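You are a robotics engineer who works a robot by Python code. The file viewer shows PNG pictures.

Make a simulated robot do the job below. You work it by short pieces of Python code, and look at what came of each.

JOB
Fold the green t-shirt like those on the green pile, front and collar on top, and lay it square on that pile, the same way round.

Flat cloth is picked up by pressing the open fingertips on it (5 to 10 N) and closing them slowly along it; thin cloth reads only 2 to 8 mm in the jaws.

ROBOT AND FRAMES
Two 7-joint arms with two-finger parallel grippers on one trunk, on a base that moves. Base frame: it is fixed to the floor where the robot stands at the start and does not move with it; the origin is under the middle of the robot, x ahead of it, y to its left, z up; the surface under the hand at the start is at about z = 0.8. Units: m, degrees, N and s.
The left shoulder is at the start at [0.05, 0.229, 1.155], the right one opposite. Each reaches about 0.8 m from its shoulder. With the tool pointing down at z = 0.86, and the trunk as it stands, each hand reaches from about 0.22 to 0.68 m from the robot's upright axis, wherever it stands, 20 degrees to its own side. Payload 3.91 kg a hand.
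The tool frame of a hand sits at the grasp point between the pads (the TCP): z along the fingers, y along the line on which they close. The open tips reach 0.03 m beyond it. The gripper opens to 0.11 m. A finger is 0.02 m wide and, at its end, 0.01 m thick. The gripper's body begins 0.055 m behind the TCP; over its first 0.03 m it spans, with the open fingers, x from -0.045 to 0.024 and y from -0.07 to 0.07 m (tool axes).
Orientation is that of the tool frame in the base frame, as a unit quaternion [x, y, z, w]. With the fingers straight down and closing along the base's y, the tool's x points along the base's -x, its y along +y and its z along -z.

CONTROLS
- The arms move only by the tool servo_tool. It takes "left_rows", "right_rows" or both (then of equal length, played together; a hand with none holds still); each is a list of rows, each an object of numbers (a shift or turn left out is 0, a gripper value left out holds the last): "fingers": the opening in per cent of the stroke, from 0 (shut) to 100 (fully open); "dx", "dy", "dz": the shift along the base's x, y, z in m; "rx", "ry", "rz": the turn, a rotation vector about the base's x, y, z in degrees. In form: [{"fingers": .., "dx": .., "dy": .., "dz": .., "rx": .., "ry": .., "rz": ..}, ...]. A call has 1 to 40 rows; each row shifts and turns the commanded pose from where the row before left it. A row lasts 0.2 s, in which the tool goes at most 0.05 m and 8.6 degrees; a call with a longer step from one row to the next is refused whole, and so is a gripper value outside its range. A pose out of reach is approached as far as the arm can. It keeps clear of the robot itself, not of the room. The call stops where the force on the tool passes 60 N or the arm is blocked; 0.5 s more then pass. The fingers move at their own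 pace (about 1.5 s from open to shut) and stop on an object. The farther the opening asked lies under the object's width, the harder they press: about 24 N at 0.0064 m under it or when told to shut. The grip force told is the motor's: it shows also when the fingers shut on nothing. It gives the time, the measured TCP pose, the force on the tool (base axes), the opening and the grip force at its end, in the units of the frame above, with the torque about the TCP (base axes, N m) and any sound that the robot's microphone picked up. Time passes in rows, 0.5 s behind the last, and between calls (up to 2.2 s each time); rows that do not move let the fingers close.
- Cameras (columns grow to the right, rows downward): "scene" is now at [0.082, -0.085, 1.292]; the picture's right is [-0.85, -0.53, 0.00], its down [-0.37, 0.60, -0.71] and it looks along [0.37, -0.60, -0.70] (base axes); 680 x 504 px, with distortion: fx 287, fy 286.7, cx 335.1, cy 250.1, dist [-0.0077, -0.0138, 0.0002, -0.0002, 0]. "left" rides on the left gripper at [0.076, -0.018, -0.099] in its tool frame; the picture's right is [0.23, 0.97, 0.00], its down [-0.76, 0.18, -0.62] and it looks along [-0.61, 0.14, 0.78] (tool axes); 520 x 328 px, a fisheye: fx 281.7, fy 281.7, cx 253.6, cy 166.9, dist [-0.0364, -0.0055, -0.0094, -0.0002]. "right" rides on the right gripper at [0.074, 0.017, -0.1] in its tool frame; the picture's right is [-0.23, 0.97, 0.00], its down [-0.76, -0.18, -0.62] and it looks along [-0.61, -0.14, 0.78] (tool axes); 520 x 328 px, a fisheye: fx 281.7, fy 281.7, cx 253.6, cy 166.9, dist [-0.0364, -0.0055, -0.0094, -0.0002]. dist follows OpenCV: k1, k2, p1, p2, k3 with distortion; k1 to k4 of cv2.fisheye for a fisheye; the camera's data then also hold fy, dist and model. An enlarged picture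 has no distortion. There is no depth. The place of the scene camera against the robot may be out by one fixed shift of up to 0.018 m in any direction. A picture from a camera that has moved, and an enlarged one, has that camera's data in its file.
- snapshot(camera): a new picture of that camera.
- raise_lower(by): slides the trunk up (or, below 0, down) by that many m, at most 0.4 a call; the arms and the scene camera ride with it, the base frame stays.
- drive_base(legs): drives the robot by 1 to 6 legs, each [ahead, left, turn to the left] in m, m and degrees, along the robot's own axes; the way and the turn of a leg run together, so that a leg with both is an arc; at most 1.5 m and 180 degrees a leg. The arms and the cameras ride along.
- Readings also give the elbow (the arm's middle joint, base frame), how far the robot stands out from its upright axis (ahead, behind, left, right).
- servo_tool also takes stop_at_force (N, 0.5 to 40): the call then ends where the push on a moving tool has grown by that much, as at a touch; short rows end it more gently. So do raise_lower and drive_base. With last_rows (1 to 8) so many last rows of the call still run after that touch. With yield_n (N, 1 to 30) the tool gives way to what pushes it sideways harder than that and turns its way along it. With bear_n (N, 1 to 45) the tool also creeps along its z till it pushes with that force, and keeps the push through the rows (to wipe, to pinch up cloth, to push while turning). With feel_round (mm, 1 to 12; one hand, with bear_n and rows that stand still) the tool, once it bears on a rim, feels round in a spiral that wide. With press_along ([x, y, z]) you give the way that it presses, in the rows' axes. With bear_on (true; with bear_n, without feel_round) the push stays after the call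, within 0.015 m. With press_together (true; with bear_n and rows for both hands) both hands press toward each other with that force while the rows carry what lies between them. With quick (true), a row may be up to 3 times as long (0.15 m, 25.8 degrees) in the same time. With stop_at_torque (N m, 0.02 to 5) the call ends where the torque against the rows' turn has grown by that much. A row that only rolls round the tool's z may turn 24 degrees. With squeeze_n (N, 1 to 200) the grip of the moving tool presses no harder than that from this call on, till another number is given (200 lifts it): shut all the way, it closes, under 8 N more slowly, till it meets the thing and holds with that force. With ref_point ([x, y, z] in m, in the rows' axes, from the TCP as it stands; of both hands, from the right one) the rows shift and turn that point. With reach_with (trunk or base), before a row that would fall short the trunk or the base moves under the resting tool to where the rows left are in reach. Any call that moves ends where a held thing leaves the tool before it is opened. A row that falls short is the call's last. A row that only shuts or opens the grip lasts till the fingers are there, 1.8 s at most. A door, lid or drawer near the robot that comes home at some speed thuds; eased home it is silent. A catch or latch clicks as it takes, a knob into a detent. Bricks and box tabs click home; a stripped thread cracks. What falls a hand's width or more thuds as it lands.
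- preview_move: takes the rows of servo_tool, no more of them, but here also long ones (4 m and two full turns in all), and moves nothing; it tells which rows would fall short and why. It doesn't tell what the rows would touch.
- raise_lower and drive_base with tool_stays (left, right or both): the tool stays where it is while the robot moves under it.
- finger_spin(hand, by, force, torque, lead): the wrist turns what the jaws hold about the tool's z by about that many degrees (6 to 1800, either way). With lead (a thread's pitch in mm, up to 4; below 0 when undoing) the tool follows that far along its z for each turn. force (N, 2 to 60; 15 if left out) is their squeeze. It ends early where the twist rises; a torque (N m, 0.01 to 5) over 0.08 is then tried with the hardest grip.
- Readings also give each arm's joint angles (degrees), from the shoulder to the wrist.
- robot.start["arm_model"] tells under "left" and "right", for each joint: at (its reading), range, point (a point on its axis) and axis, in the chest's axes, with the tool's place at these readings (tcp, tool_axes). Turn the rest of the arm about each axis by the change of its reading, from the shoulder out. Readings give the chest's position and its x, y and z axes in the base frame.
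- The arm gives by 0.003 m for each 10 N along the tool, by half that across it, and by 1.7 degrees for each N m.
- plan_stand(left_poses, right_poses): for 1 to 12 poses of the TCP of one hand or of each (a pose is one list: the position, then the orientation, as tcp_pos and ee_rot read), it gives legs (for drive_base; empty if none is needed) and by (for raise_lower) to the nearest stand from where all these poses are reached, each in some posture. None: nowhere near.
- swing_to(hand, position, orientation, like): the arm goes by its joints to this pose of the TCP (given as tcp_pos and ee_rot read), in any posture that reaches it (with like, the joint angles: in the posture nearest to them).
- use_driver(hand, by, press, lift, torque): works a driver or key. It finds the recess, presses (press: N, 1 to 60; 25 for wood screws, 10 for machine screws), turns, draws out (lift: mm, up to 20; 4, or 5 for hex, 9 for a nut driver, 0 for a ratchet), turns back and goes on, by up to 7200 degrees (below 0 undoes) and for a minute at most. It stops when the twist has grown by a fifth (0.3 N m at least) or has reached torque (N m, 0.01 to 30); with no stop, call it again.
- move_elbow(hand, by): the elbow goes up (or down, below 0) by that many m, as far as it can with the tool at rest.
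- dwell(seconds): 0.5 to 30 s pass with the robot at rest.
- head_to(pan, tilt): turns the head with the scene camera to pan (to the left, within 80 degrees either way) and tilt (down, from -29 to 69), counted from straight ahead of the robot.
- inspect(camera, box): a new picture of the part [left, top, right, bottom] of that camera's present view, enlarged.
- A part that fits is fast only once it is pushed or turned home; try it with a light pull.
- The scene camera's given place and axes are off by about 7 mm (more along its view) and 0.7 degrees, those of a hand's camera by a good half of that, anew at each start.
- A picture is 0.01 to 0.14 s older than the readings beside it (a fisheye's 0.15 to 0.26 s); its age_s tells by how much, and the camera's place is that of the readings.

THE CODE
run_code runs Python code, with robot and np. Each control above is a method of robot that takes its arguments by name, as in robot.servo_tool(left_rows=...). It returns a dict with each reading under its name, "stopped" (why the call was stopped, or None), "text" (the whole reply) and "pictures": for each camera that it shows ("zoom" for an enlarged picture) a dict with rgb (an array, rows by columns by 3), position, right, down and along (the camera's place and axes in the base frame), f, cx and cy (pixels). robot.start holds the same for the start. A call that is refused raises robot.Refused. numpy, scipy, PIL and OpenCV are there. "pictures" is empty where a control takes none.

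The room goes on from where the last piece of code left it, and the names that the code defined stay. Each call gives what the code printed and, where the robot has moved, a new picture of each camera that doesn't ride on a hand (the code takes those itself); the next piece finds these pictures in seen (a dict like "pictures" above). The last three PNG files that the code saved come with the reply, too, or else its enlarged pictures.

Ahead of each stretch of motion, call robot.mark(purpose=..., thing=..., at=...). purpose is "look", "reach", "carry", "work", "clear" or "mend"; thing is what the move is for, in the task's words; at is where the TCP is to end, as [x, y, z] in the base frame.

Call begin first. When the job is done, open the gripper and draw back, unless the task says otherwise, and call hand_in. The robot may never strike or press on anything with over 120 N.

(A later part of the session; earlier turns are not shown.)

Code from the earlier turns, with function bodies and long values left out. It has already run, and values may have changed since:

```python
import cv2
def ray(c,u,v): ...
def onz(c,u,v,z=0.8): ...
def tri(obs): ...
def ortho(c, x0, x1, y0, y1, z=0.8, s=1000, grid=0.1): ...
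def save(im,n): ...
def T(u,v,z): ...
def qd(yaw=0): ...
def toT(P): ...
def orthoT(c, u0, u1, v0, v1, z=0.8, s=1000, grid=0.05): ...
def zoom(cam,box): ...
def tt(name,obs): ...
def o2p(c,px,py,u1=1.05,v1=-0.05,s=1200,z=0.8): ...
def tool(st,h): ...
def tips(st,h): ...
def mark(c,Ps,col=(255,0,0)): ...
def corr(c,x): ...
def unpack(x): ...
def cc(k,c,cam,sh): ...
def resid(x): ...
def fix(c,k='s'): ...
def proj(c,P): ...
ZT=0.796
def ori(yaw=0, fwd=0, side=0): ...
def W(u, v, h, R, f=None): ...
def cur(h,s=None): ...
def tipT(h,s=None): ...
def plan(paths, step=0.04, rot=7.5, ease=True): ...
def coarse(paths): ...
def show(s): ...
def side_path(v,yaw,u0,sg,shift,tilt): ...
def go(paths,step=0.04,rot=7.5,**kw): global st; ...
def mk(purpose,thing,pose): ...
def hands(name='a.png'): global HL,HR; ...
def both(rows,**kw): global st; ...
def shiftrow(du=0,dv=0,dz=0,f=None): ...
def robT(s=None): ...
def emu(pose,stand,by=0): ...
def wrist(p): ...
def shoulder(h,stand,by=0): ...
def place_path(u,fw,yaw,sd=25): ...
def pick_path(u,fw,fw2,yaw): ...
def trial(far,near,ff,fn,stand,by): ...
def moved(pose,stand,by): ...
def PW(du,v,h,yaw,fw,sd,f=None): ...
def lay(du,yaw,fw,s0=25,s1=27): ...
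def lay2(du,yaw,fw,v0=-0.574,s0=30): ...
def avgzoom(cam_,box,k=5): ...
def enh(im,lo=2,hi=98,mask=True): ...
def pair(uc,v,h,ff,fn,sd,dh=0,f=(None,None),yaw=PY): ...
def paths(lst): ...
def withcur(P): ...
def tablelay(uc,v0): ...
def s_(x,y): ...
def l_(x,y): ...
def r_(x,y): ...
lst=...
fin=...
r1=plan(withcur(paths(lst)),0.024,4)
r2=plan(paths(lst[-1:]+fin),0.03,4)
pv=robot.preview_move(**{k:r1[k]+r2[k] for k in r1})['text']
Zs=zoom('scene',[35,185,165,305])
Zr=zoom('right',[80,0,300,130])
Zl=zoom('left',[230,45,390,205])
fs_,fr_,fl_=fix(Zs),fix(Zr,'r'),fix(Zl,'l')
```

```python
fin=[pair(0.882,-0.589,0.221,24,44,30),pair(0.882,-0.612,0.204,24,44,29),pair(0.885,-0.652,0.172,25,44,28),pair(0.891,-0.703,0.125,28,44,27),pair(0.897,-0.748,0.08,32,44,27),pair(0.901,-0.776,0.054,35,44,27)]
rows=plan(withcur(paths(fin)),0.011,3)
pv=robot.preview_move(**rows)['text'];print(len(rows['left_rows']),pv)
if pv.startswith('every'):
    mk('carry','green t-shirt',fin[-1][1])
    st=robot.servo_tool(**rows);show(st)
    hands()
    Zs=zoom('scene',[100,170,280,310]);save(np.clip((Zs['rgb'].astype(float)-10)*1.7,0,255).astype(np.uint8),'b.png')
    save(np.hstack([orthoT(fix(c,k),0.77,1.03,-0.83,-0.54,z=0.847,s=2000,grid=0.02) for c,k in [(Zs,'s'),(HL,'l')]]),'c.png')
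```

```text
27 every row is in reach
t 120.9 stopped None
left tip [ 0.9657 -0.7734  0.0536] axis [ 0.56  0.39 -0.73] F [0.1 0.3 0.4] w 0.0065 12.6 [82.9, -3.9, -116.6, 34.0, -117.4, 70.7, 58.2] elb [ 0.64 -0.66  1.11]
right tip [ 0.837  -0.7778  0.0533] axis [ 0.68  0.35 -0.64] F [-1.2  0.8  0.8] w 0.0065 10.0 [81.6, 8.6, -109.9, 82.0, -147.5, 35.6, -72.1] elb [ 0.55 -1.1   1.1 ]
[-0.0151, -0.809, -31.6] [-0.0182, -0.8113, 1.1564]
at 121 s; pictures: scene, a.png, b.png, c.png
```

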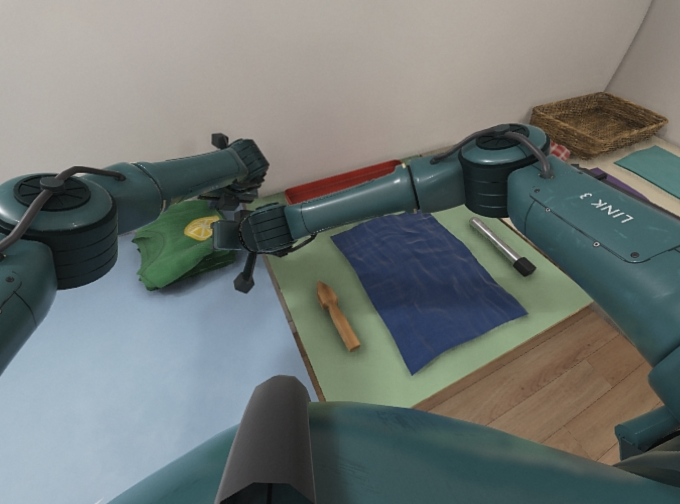

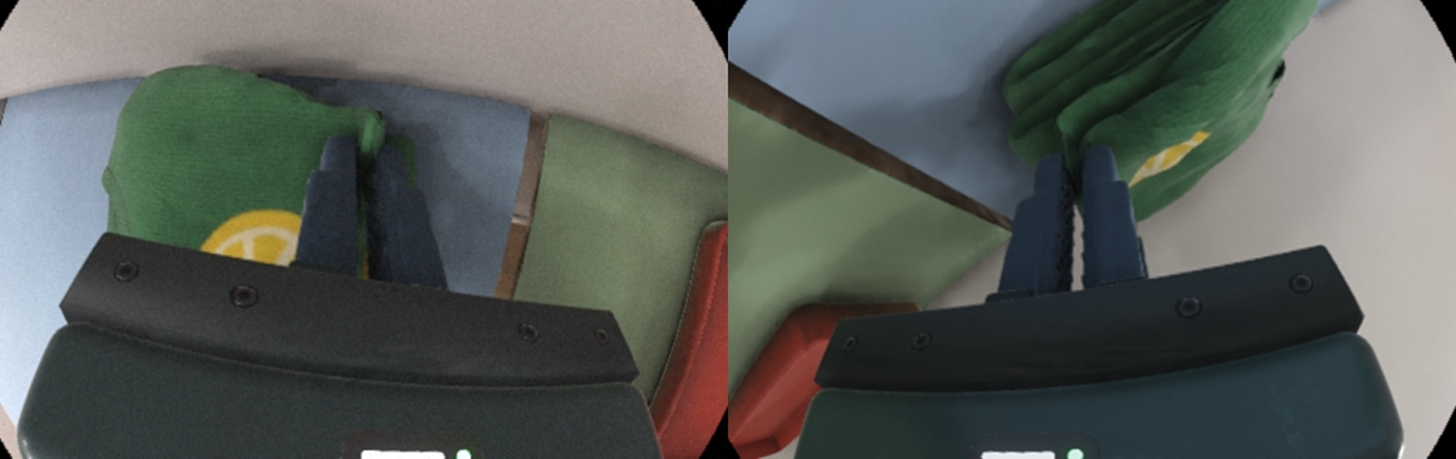

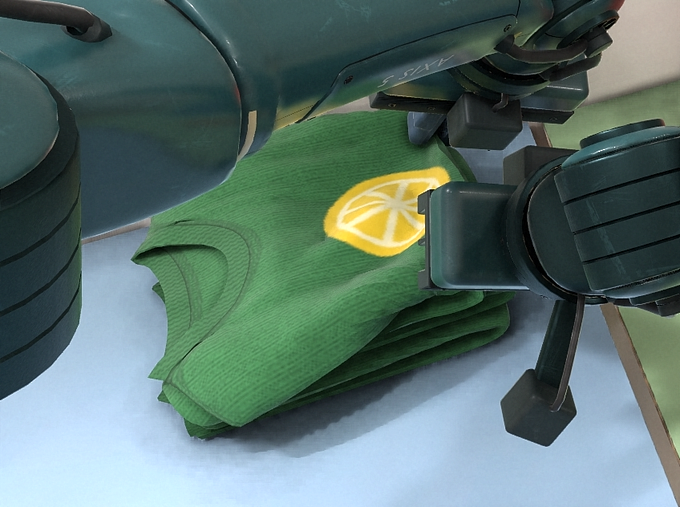

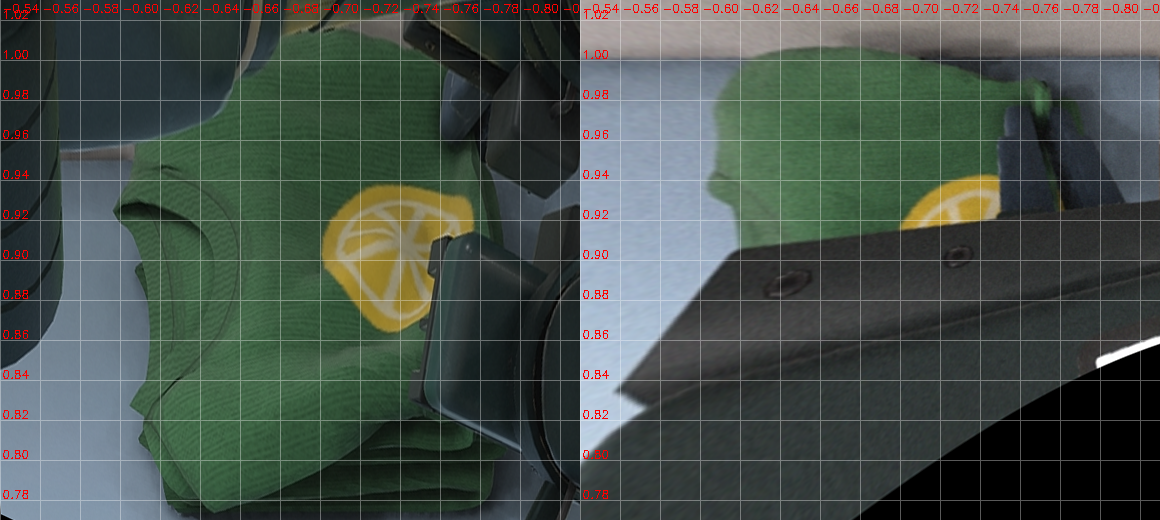

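```python
Zr=avgzoom('right',[185,0,440,150],2);save(cv2.resize(enh(Zr['rgb']),None,fx=1.5,fy=1.5,interpolation=cv2.INTER_CUBIC),'a.png')
Zs=avgzoom('scene',[122,195,242,295],2);save(cv2.resize(enh(Zs['rgb']),None,fx=1.3,fy=1.3,interpolation=cv2.INTER_CUBIC),'b.png')
Zl=avgzoom('left',[60,20,310,190],2);save(cv2.resize(enh(Zl['rgb']),None,fx=1.5,fy=1.5,interpolation=cv2.INTER_CUBIC),'c.png')
```

```text
at 122 s; pictures: a.png, b.png, c.png
```

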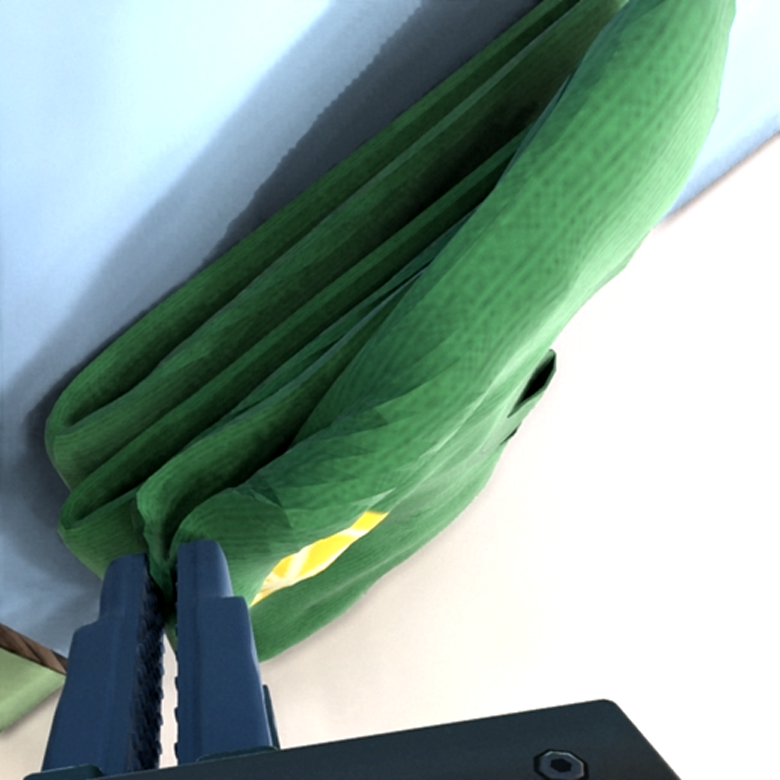

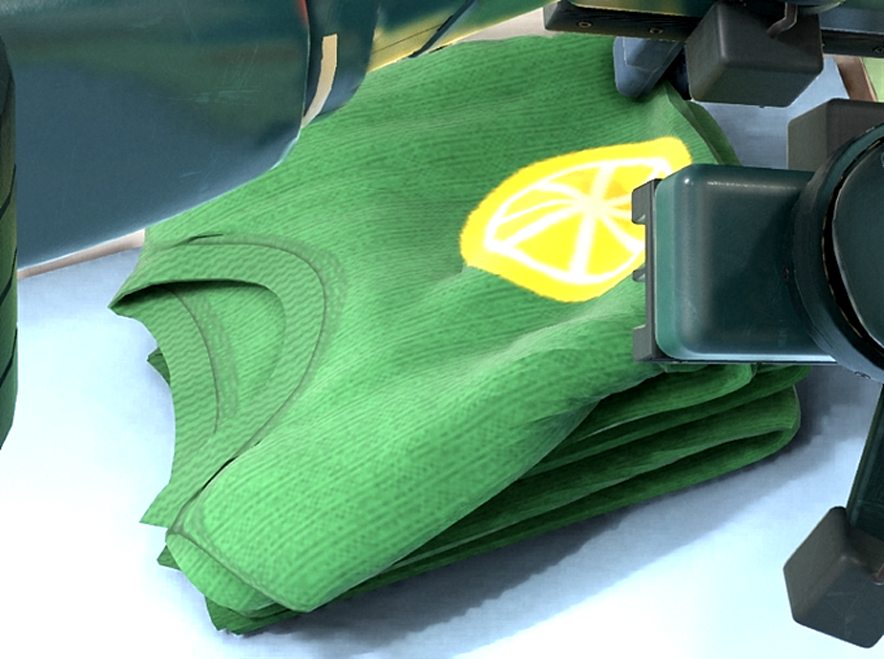

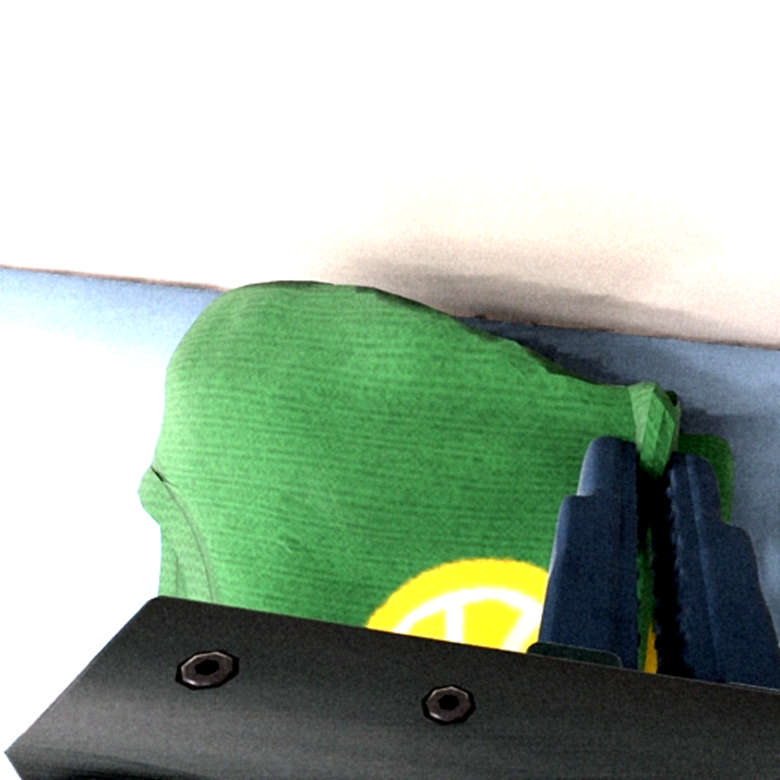

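```python
ret=[pair(0.888,-0.789,0.078,37,44,24),pair(0.865,-0.79,0.115,35,40,15),pair(0.83,-0.76,0.19,30,35,5)]
pv=robot.preview_move(**plan(withcur(paths(ret)),0.02,5))['text'];print(pv)
if pv.startswith('every'):
    mk('clear','green t-shirt',ret[-1][1])
    both([{'fingers':22,'dz':0.003},{'fingers':22}])
    go(paths(ret),step=0.02,rot=5)
    hands()
    Zs=zoom('scene',[100,170,280,310]);save(np.clip((Zs['rgb'].astype(float)-10)*1.7,0,255).astype(np.uint8),'b.png')
    save(np.hstack([orthoT(fix(c,k),0.77,1.03,-0.83,-0.54,z=0.847,s=1700,grid=0.02) for c,k in [(Zs,'s'),(HL,'l'),(HR,'r')]]),'c.png')
```

```text
every row is in reach
t 122.4 stopped None
left tip [ 0.9653 -0.7738  0.0568] axis [ 0.56  0.39 -0.73] F [ 0.3  0.  -0.2] w 0.0246 0.0 [83.2, -3.9, -116.7, 34.3, -117.4, 71.1, 58.2] elb [ 0.64 -0.66  1.11]
right tip [ 0.837  -0.7779  0.0565] axis [ 0.69  0.35 -0.64] F [-1.1  0.5  0.4] w 0.0246 0.0 [81.7, 8.7, -109.8, 82.5, -148.0, 36.2, -71.8] elb [ 0.55 -1.1   1.1 ]
[-0.0151, -0.809, -31.6] [-0.0181, -0.8113, 1.1564]
t 125.1 stopped None
left tip [ 0.8943 -0.7573  0.1902] axis [ 0.5   0.09 -0.86] F [ 0.4 -0.2 -0.2] w 0.0246 0.1 [103.0, 23.9, -106.0, 81.5, -106.9, 76.4, 73.6] elb [ 0.65 -0.51  1.22]
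right tip [ 0.7647 -0.7624  0.1902] axis [ 0.57  0.09 -0.82] F [-0.9  0.4 -0.1] w 0.0246 0.0 [108.3, 1.2, -107.0, 93.8, -108.4, 62.7, -91.1] elb [ 0.55 -1.05  1.25]
[-0.0151, -0.809, -31.6] [-0.0182, -0.8114, 1.1563]
at 125 s; pictures: scene, a.png, b.png, c.png
```

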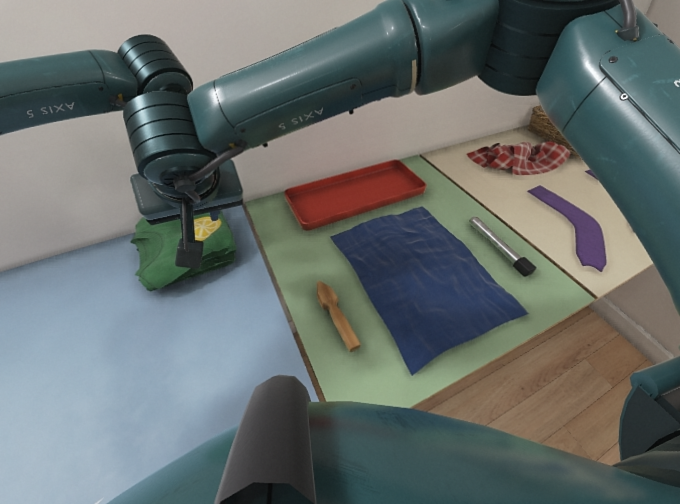

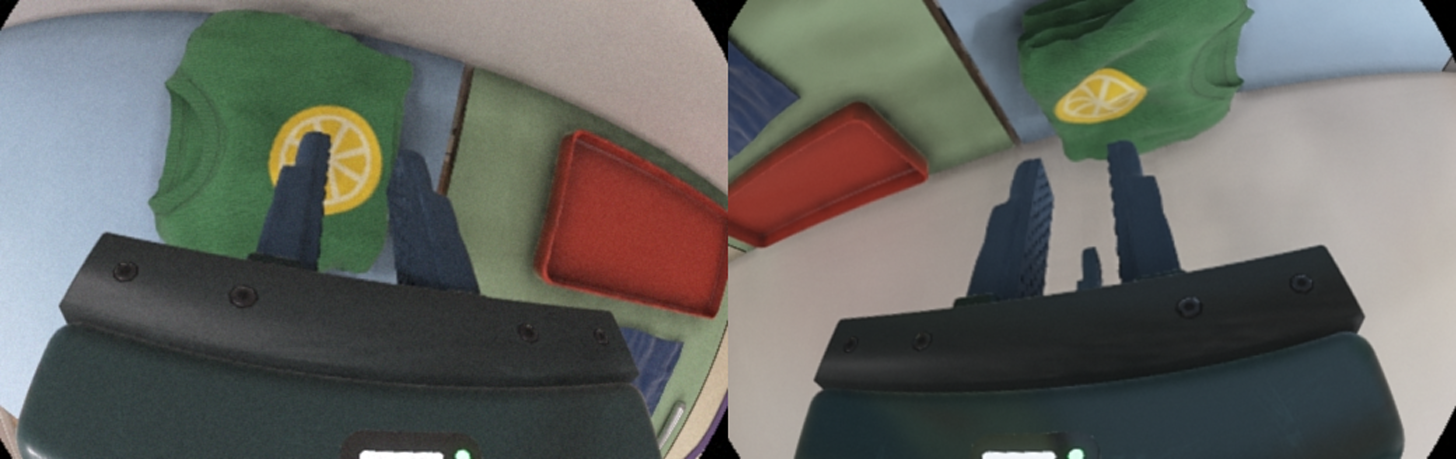

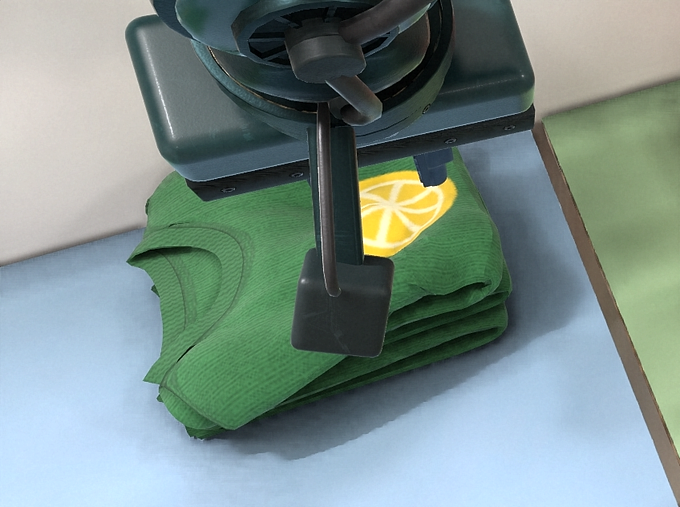

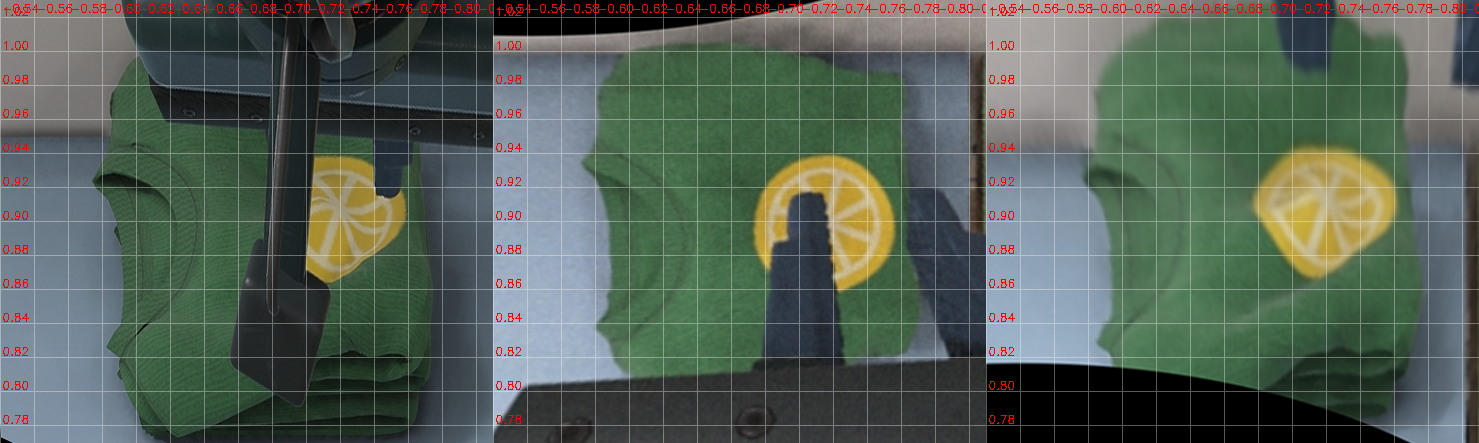

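```python
PP={'left':[W(0.86,-0.71,0.17,ori(180,22)),W(0.78,-0.665,0.115,ori(180,6)),W(0.764,-0.657,0.06,ori(180,0)),W(0.764,-0.657,0.022,ori(180,0))],
    'right':[W(0.72,-0.84,0.20,ori(0,30)),W(0.66,-0.95,0.22,ori(-5,18)),W(0.63,-1.02,0.23,ori(-10,10)),W(0.62,-1.05,0.235,ori(-12,6))]}
rows=plan(withcur(PP),0.03,6)
pv=robot.preview_move(**rows)['text'];print(pv)
if pv.startswith('every'):
    mk('mend','green t-shirt',PP['left'][-1])
    st=robot.servo_tool(**rows);show(st)
    hands()
    Zs=zoom('scene',[100,170,280,330]);save(np.clip((Zs['rgb'].astype(float)-10)*1.7,0,255).astype(np.uint8),'b.png')
    save(orthoT(fix(HL,'l'),0.74,0.92,-0.78,-0.56,z=0.83,s=3000,grid=0.02),'c.png')
```

```text
every row is in reach
t 128.2 stopped None
left tip [ 0.7638 -0.6573  0.0221] axis [ 0.   -0.01 -1.  ] F [ 0.3 -0.1  0. ] w 0.0246 0.0 [88.4, 43.6, -109.4, 95.2, -93.0, 69.5, 64.4] elb [ 0.62 -0.41  1.14]
right tip [ 0.6201 -1.0505  0.235 ] axis [ 0.1   0.   -0.99] F [-0.4 -0.  -0.3] w 0.0246 0.1 [119.5, 50.9, -107.2, 115.8, -75.4, 83.8, -117.9] elb [ 0.39 -1.27  1.25]
[-0.0151, -0.809, -31.6] [-0.0182, -0.8113, 1.1563]
at 128 s; pictures: scene, a.png, b.png, c.png
```

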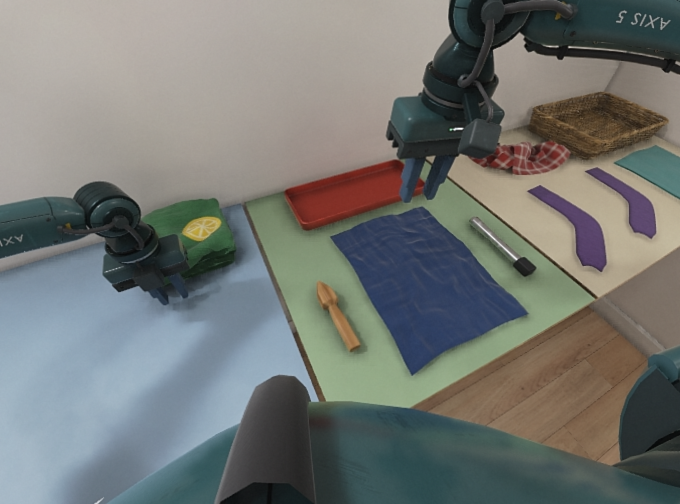

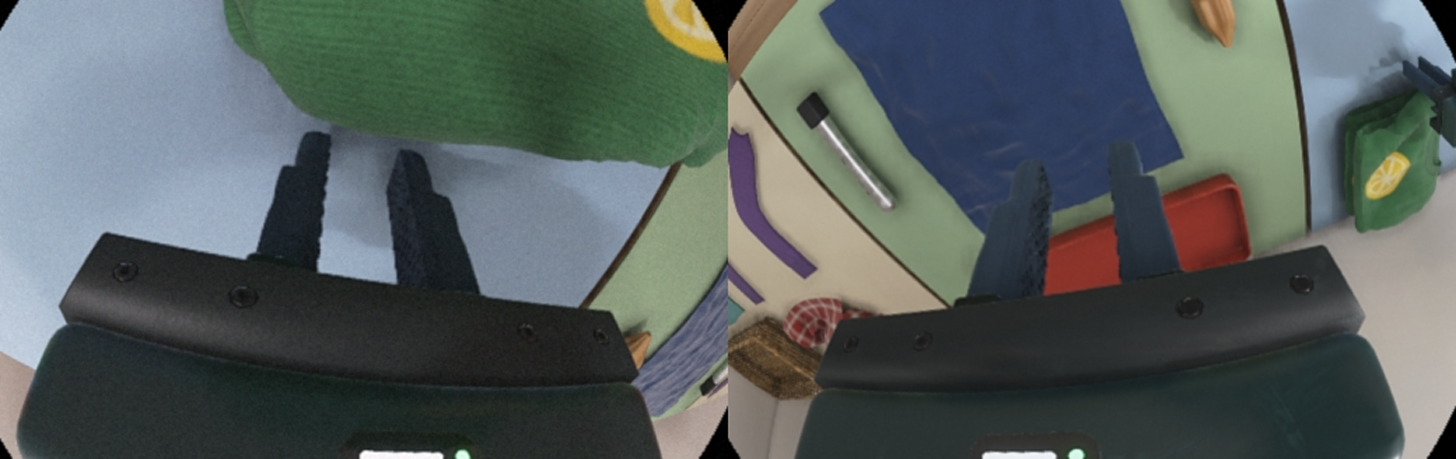

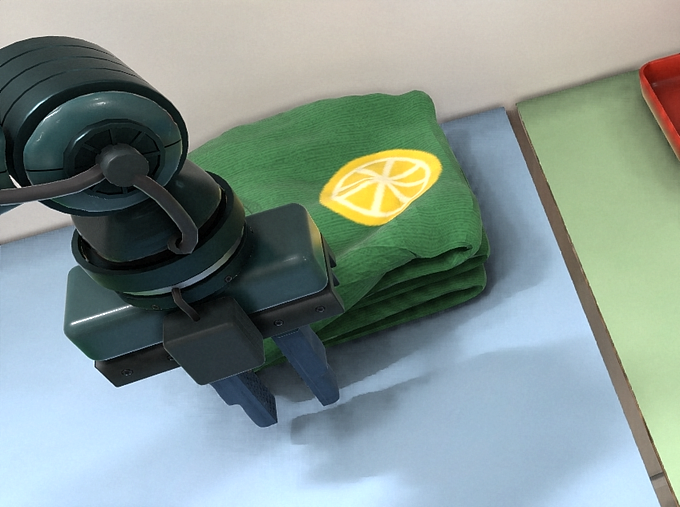

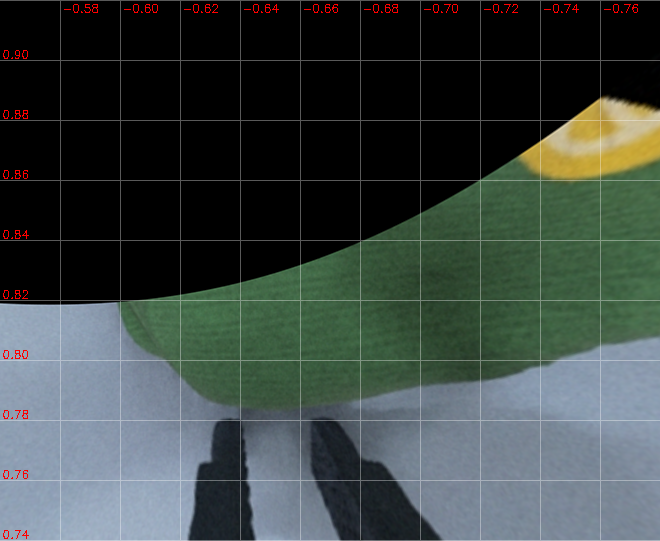

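```python
Zr0=zoom('right',[425,25,520,175])
R_=ori(180,0)
mk('mend','green t-shirt',W(0.812,-0.657,0.043,R_))
go({'left':[W(0.776,-0.657,0.022,R_),W(0.788,-0.657,0.031,R_),W(0.797,-0.657,0.039,R_),W(0.812,-0.657,0.042,R_)]},step=0.006,stop_at_force=5)
hands()
Zr=zoom('right',[425,25,520,175]);save(np.clip((np.hstack([Zr0['rgb'],Zr['rgb']]).astype(float)-10)*1.7,0,255).astype(np.uint8),'b.png')
Zs=zoom('scene',[100,170,280,330]);save(np.clip((Zs['rgb'].astype(float)-10)*1.7,0,255).astype(np.uint8),'c.png')
```

```text
t 131.0 stopped None
left tip [ 0.8128 -0.6568  0.0421] axis [ 0.  0. -1.] F [-0.3  0.1  0.1] w 0.0246 0.1 [89.2, 39.5, -106.8, 83.4, -88.9, 72.8, 56.0] elb [ 0.63 -0.43  1.15]
right tip [ 0.6203 -1.0502  0.235 ] axis [ 0.11  0.   -0.99] F [-0.2 -0.3  0.2] w 0.0246 0.1 [119.6, 50.8, -107.2, 115.8, -75.4, 83.8, -117.8] elb [ 0.39 -1.27  1.25]
[-0.0151, -0.809, -31.6] [-0.0182, -0.8113, 1.1563]
at 131 s; pictures: scene, a.png, b.png, c.png
```

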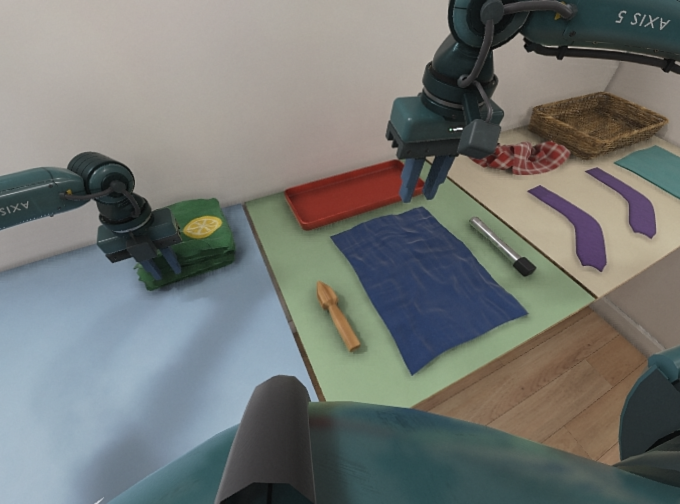

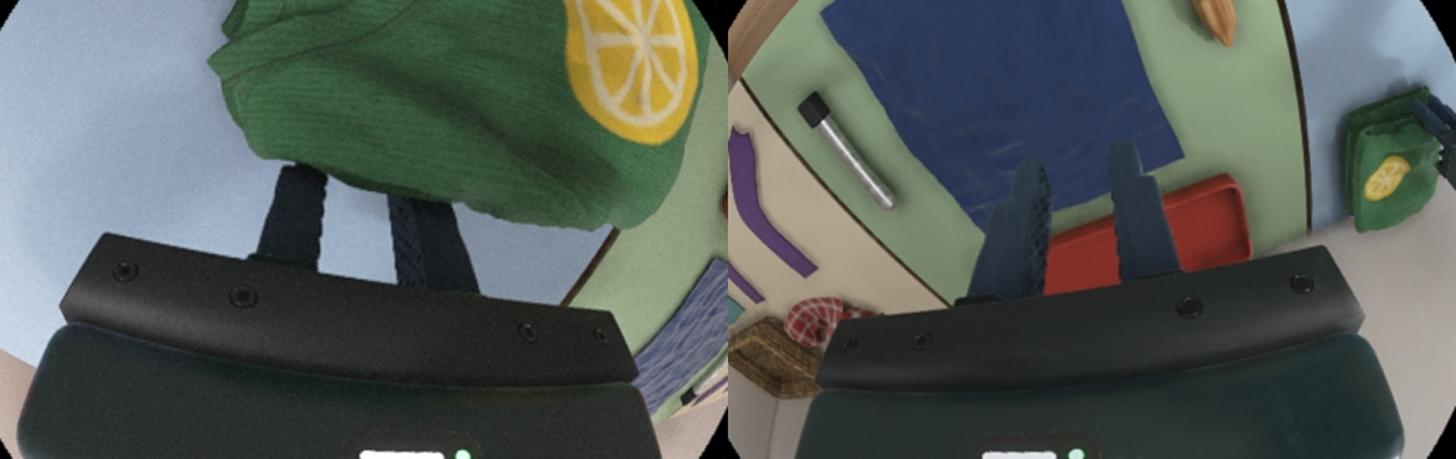

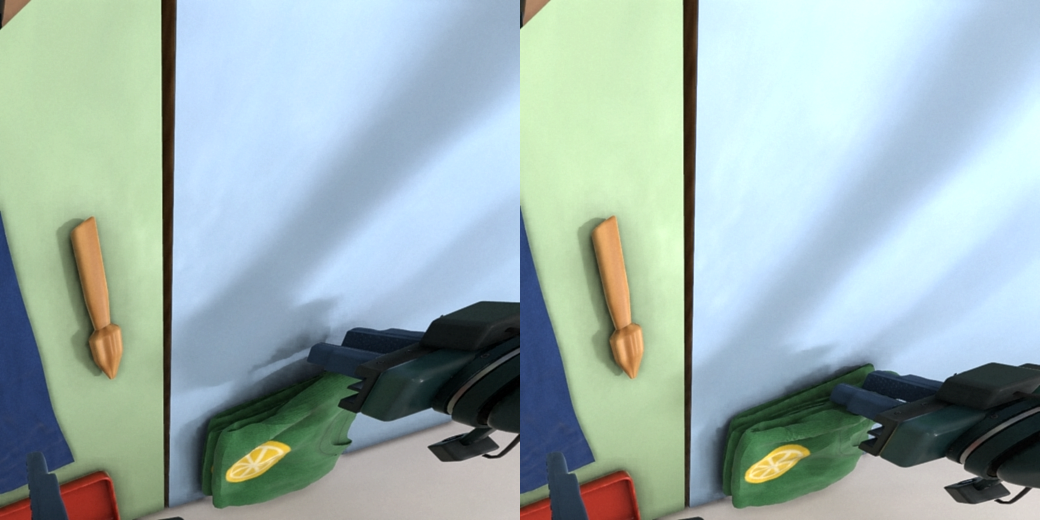

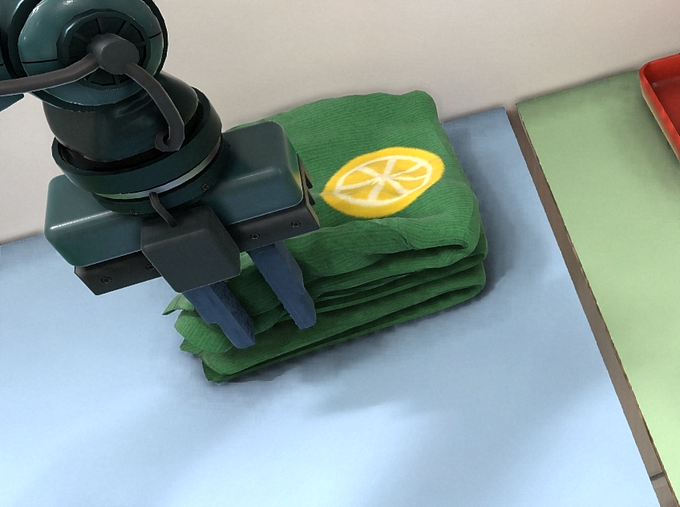

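```python
mk('clear','green t-shirt',W(0.78,-0.56,0.19,ori(180,15)))
go({'left':[W(0.79,-0.657,0.041,R_),W(0.765,-0.65,0.06,R_),W(0.76,-0.61,0.13,ori(180,7)),W(0.78,-0.56,0.19,ori(180,15))]},step=0.02)
hands()
Zs=zoom('scene',[115,185,255,305]);save(np.clip((Zs['rgb'].astype(float)-10)*1.7,0,255).astype(np.uint8),'b.png')
save(np.hstack([orthoT(fix(c,k),0.77,1.03,-0.83,-0.54,z=0.847,s=1700,grid=0.02) for c,k in [(Zs,'s'),(HL,'l'),(HR,'r')]]),'c.png')
```

```text
t 134.1 stopped None
left tip [ 0.7801 -0.5593  0.1899] axis [ 0.26 -0.   -0.97] F [ 0.4 -0.2  0.1] w 0.0246 0.1 [107.2, 66.0, -102.6, 111.8, -95.0, 82.2, 58.0] elb [ 0.54 -0.32  1.19]
right tip [ 0.6203 -1.0502  0.235 ] axis [ 0.11  0.   -0.99] F [-0.2  0.  -0.1] w 0.0246 0.0 [119.6, 50.8, -107.1, 115.8, -75.3, 83.9, -117.8] elb [ 0.39 -1.27  1.25]
[-0.0151, -0.809, -31.6] [-0.0182, -0.8114, 1.1555]
at 134 s; pictures: scene, a.png, b.png, c.png
```

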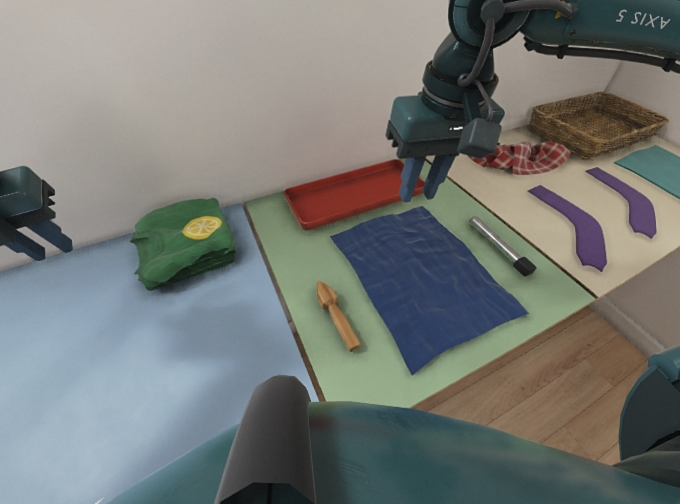

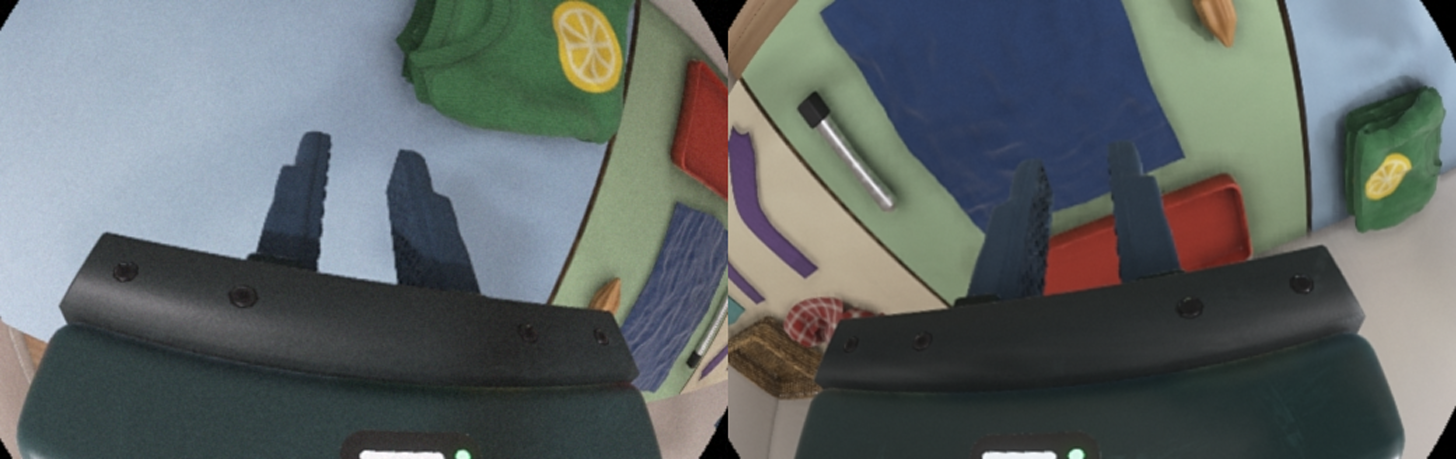

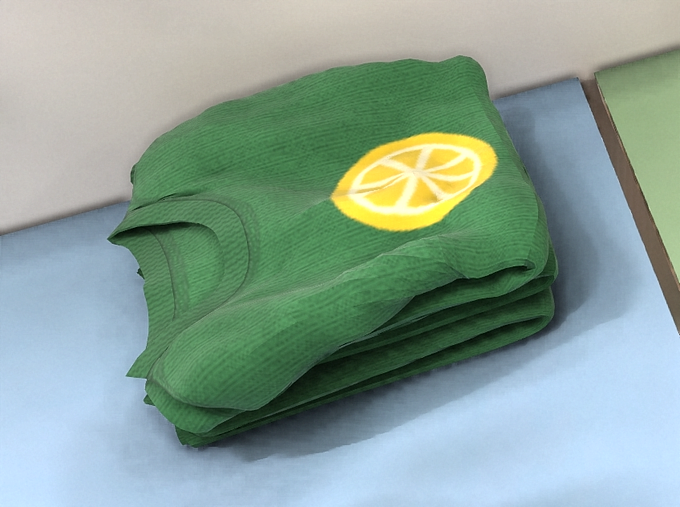

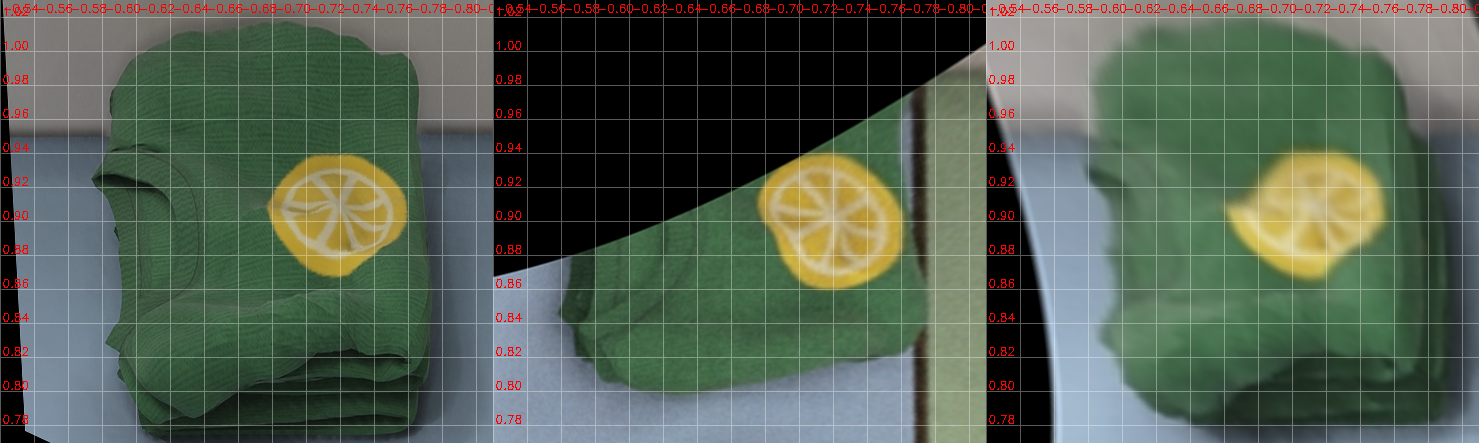

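```python
PP={'left':[W(0.85,-0.61,0.195,ori(180,20)),W(0.885,-0.655,0.19,ori(180,24))]}
mk('mend','green t-shirt',PP['left'][-1])
go(PP,step=0.03)
hands()
Zl=zoom('left',[130,0,420,200]);Zl0=Zl
save(np.clip((Zl['rgb'].astype(float)-10)*1.6,0,255).astype(np.uint8),'b.png')
print(toT(fix(HL,'l')['position']))
save(orthoT(fix(Zl,'l'),0.77,1.03,-0.83,-0.54,z=0.845,s=2600,grid=0.02),'c.png')
```

```text
t 136.0 stopped None
left tip [ 0.8847 -0.6554  0.1897] axis [ 0.4   0.   -0.92] F [ 0.2 -0.  -0.2] w 0.0246 0.1 [102.9, 43.3, -103.0, 90.7, -101.6, 74.0, 61.8] elb [ 0.62 -0.41  1.21]
right tip [ 0.6203 -1.05    0.235 ] axis [ 0.11  0.   -0.99] F [-0.1 -0.   0.4] w 0.0246 0.1 [119.5, 50.8, -107.2, 115.8, -75.4, 83.8, -117.8] elb [ 0.39 -1.27  1.26]
[-0.0151, -0.809, -31.6] [-0.0182, -0.8114, 1.1563]
[ 0.8966 -0.6335  1.1327]
at 136 s; pictures: scene, a.png, b.png, c.png
```

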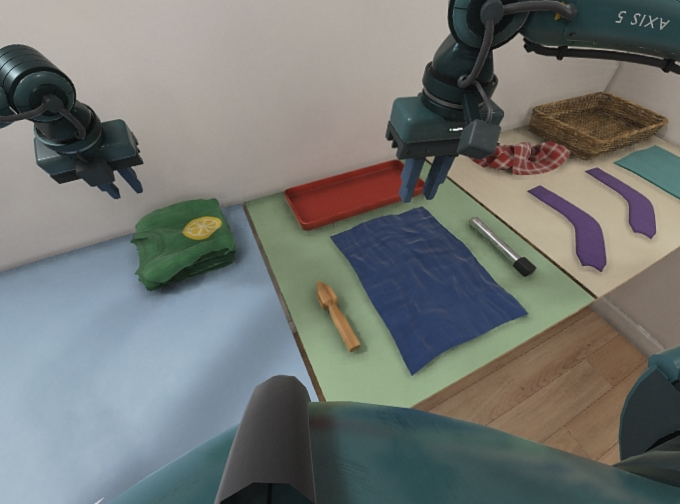

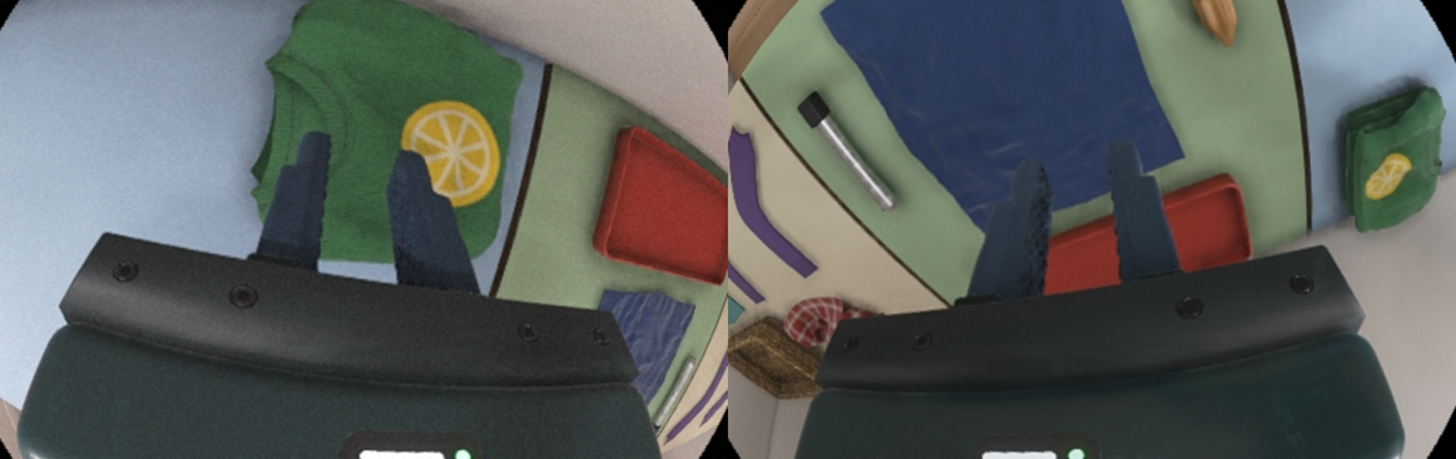

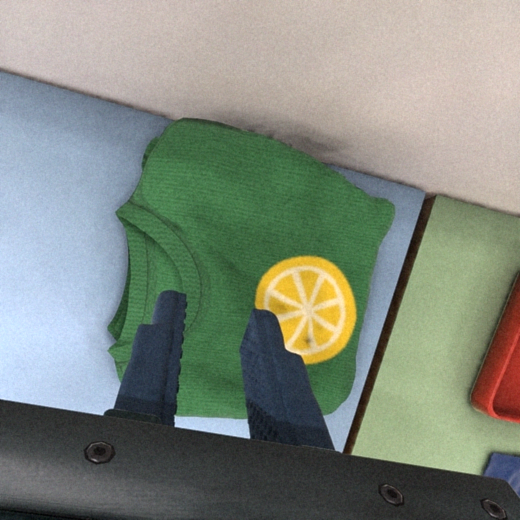

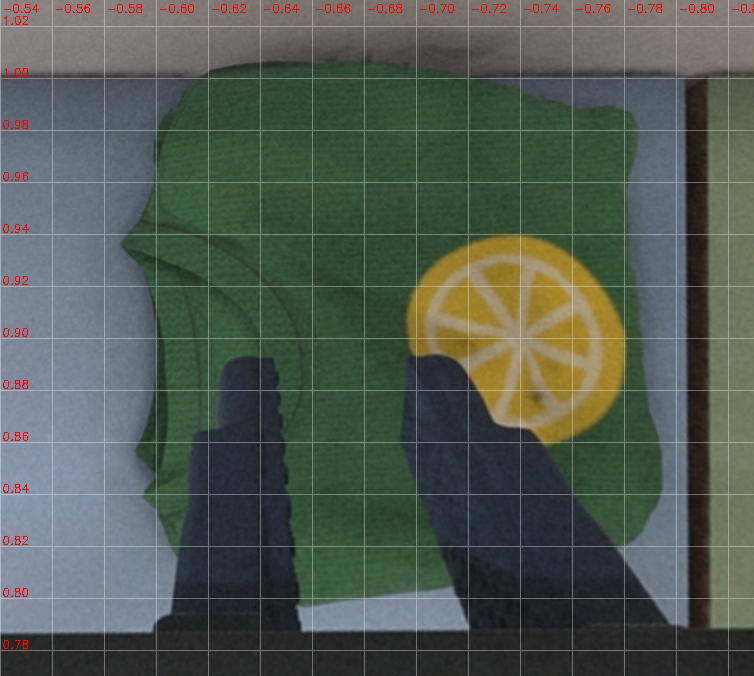

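```python
VF=-0.668
PP={'left':[W(0.89,-0.66,0.17,ori(120,25),40),W(0.90,-0.664,0.15,ori(60,26),40),W(0.94,VF,0.125,ori(10,27),40),W(0.995,VF,0.088,ori(0,27),40)]}
rows=plan(withcur(PP),0.03,8.2)
pv=robot.preview_move(**rows)['text'];print(len(rows['left_rows']),pv)
pv2=robot.preview_move(**coarse(withcur({'left':PP['left']+[W(1.005,VF,0.047,ori(0,27)),W(0.968,VF,0.053,ori(0,27))]})))['text'];print(pv2)
if pv.startswith('every') and pv2.startswith('every'):
    mk('mend','green t-shirt',PP['left'][-1])
    st=robot.servo_tool(**rows);show(st)
    hands()
    Zr=zoom('right',[430,50,520,175]);save(np.clip((Zr['rgb'].astype(float)-10)*1.7,0,255).astype(np.uint8),'b.png')
    Zs=zoom('scene',[80,120,280,310]);save(np.clip((Zs['rgb'].astype(float)-10)*1.7,0,255).astype(np.uint8),'c.png')
```

```text
25 every row is in reach
every row is in reach
t 141.4 stopped None
left tip [ 0.9949 -0.668   0.0883] axis [ 0.45 -0.   -0.89] F [ 0.4 -0.2  0. ] w 0.0435 0.0 [91.9, 25.6, -112.1, 54.3, -95.9, 53.9, -132.4] elb [ 0.66 -0.5   1.16]
right tip [ 0.6203 -1.05    0.2351] axis [ 0.11  0.   -0.99] F [ 0.1 -0.1  0.4] w 0.0246 0.1 [119.5, 50.8, -107.2, 115.9, -75.5, 83.7, -117.8] elb [ 0.39 -1.27  1.25]
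[-0.0151, -0.809, -31.6] [-0.0181, -0.8111, 1.1571]
at 141 s; pictures: scene, a.png, b.png, c.png
```

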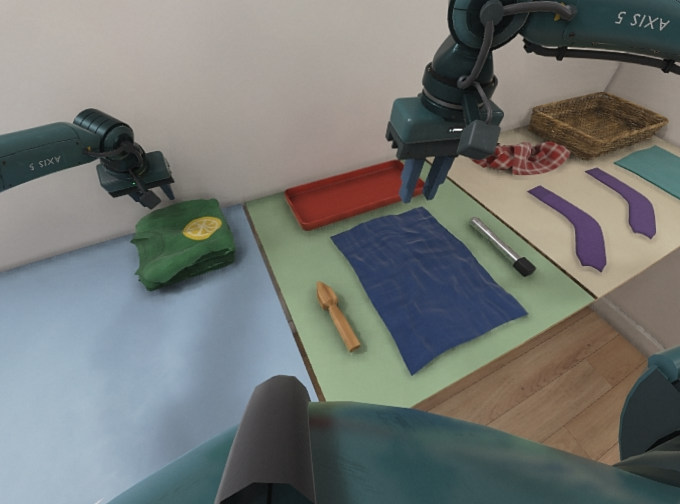

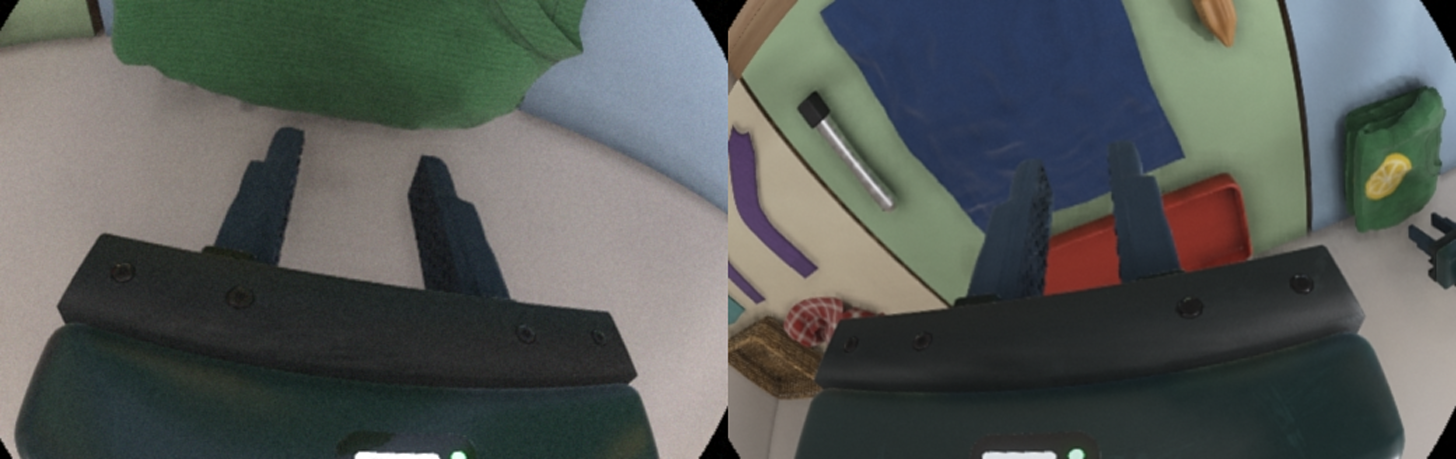

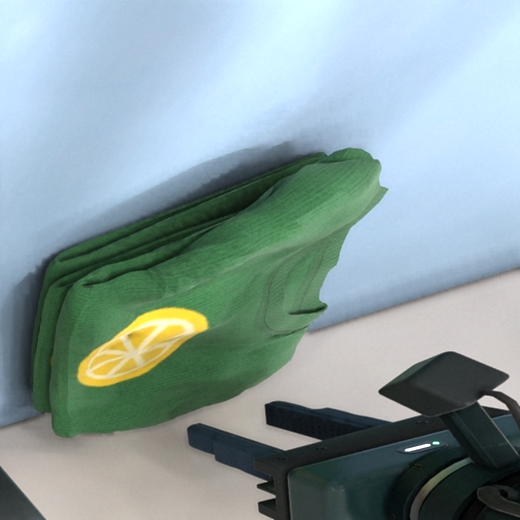

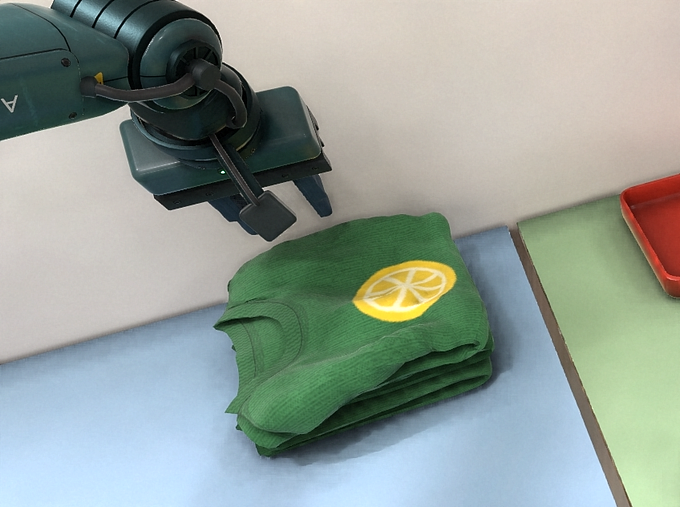

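```python
R_=ori(0,27)
mk('mend','green t-shirt',W(0.968,VF,0.053,R_))
go({'left':[W(1.004,VF,0.073,R_),W(1.005,VF,0.049,R_),W(0.992,VF,0.049,R_),W(0.968,VF,0.053,R_)]},step=0.006,stop_at_force=4)
hands()
Zr=zoom('right',[430,50,520,175]);save(np.clip((Zr['rgb'].astype(float)-10)*1.7,0,255).astype(np.uint8),'b.png')
Zs=zoom('scene',[80,140,280,310]);save(np.clip((Zs['rgb'].astype(float)-10)*1.7,0,255).astype(np.uint8),'c.png')
```

```text
t 145.4 stopped None
left tip [ 0.968  -0.6682  0.0533] axis [ 0.45  0.   -0.89] F [ 0.9 -0.1  0.2] w 0.0435 0.0 [91.5, 28.1, -116.7, 62.9, -100.3, 50.3, -123.6] elb [ 0.65 -0.49  1.15]
right tip [ 0.6203 -1.0502  0.235 ] axis [ 0.11  0.   -0.99] F [-0.2 -0.2  0.4] w 0.0246 0.1 [119.5, 50.8, -107.2, 115.9, -75.5, 83.8, -117.8] elb [ 0.39 -1.27  1.25]
[-0.0151, -0.809, -31.6] [-0.0181, -0.8112, 1.1567]
at 145 s; pictures: scene, a.png, b.png, c.png
```

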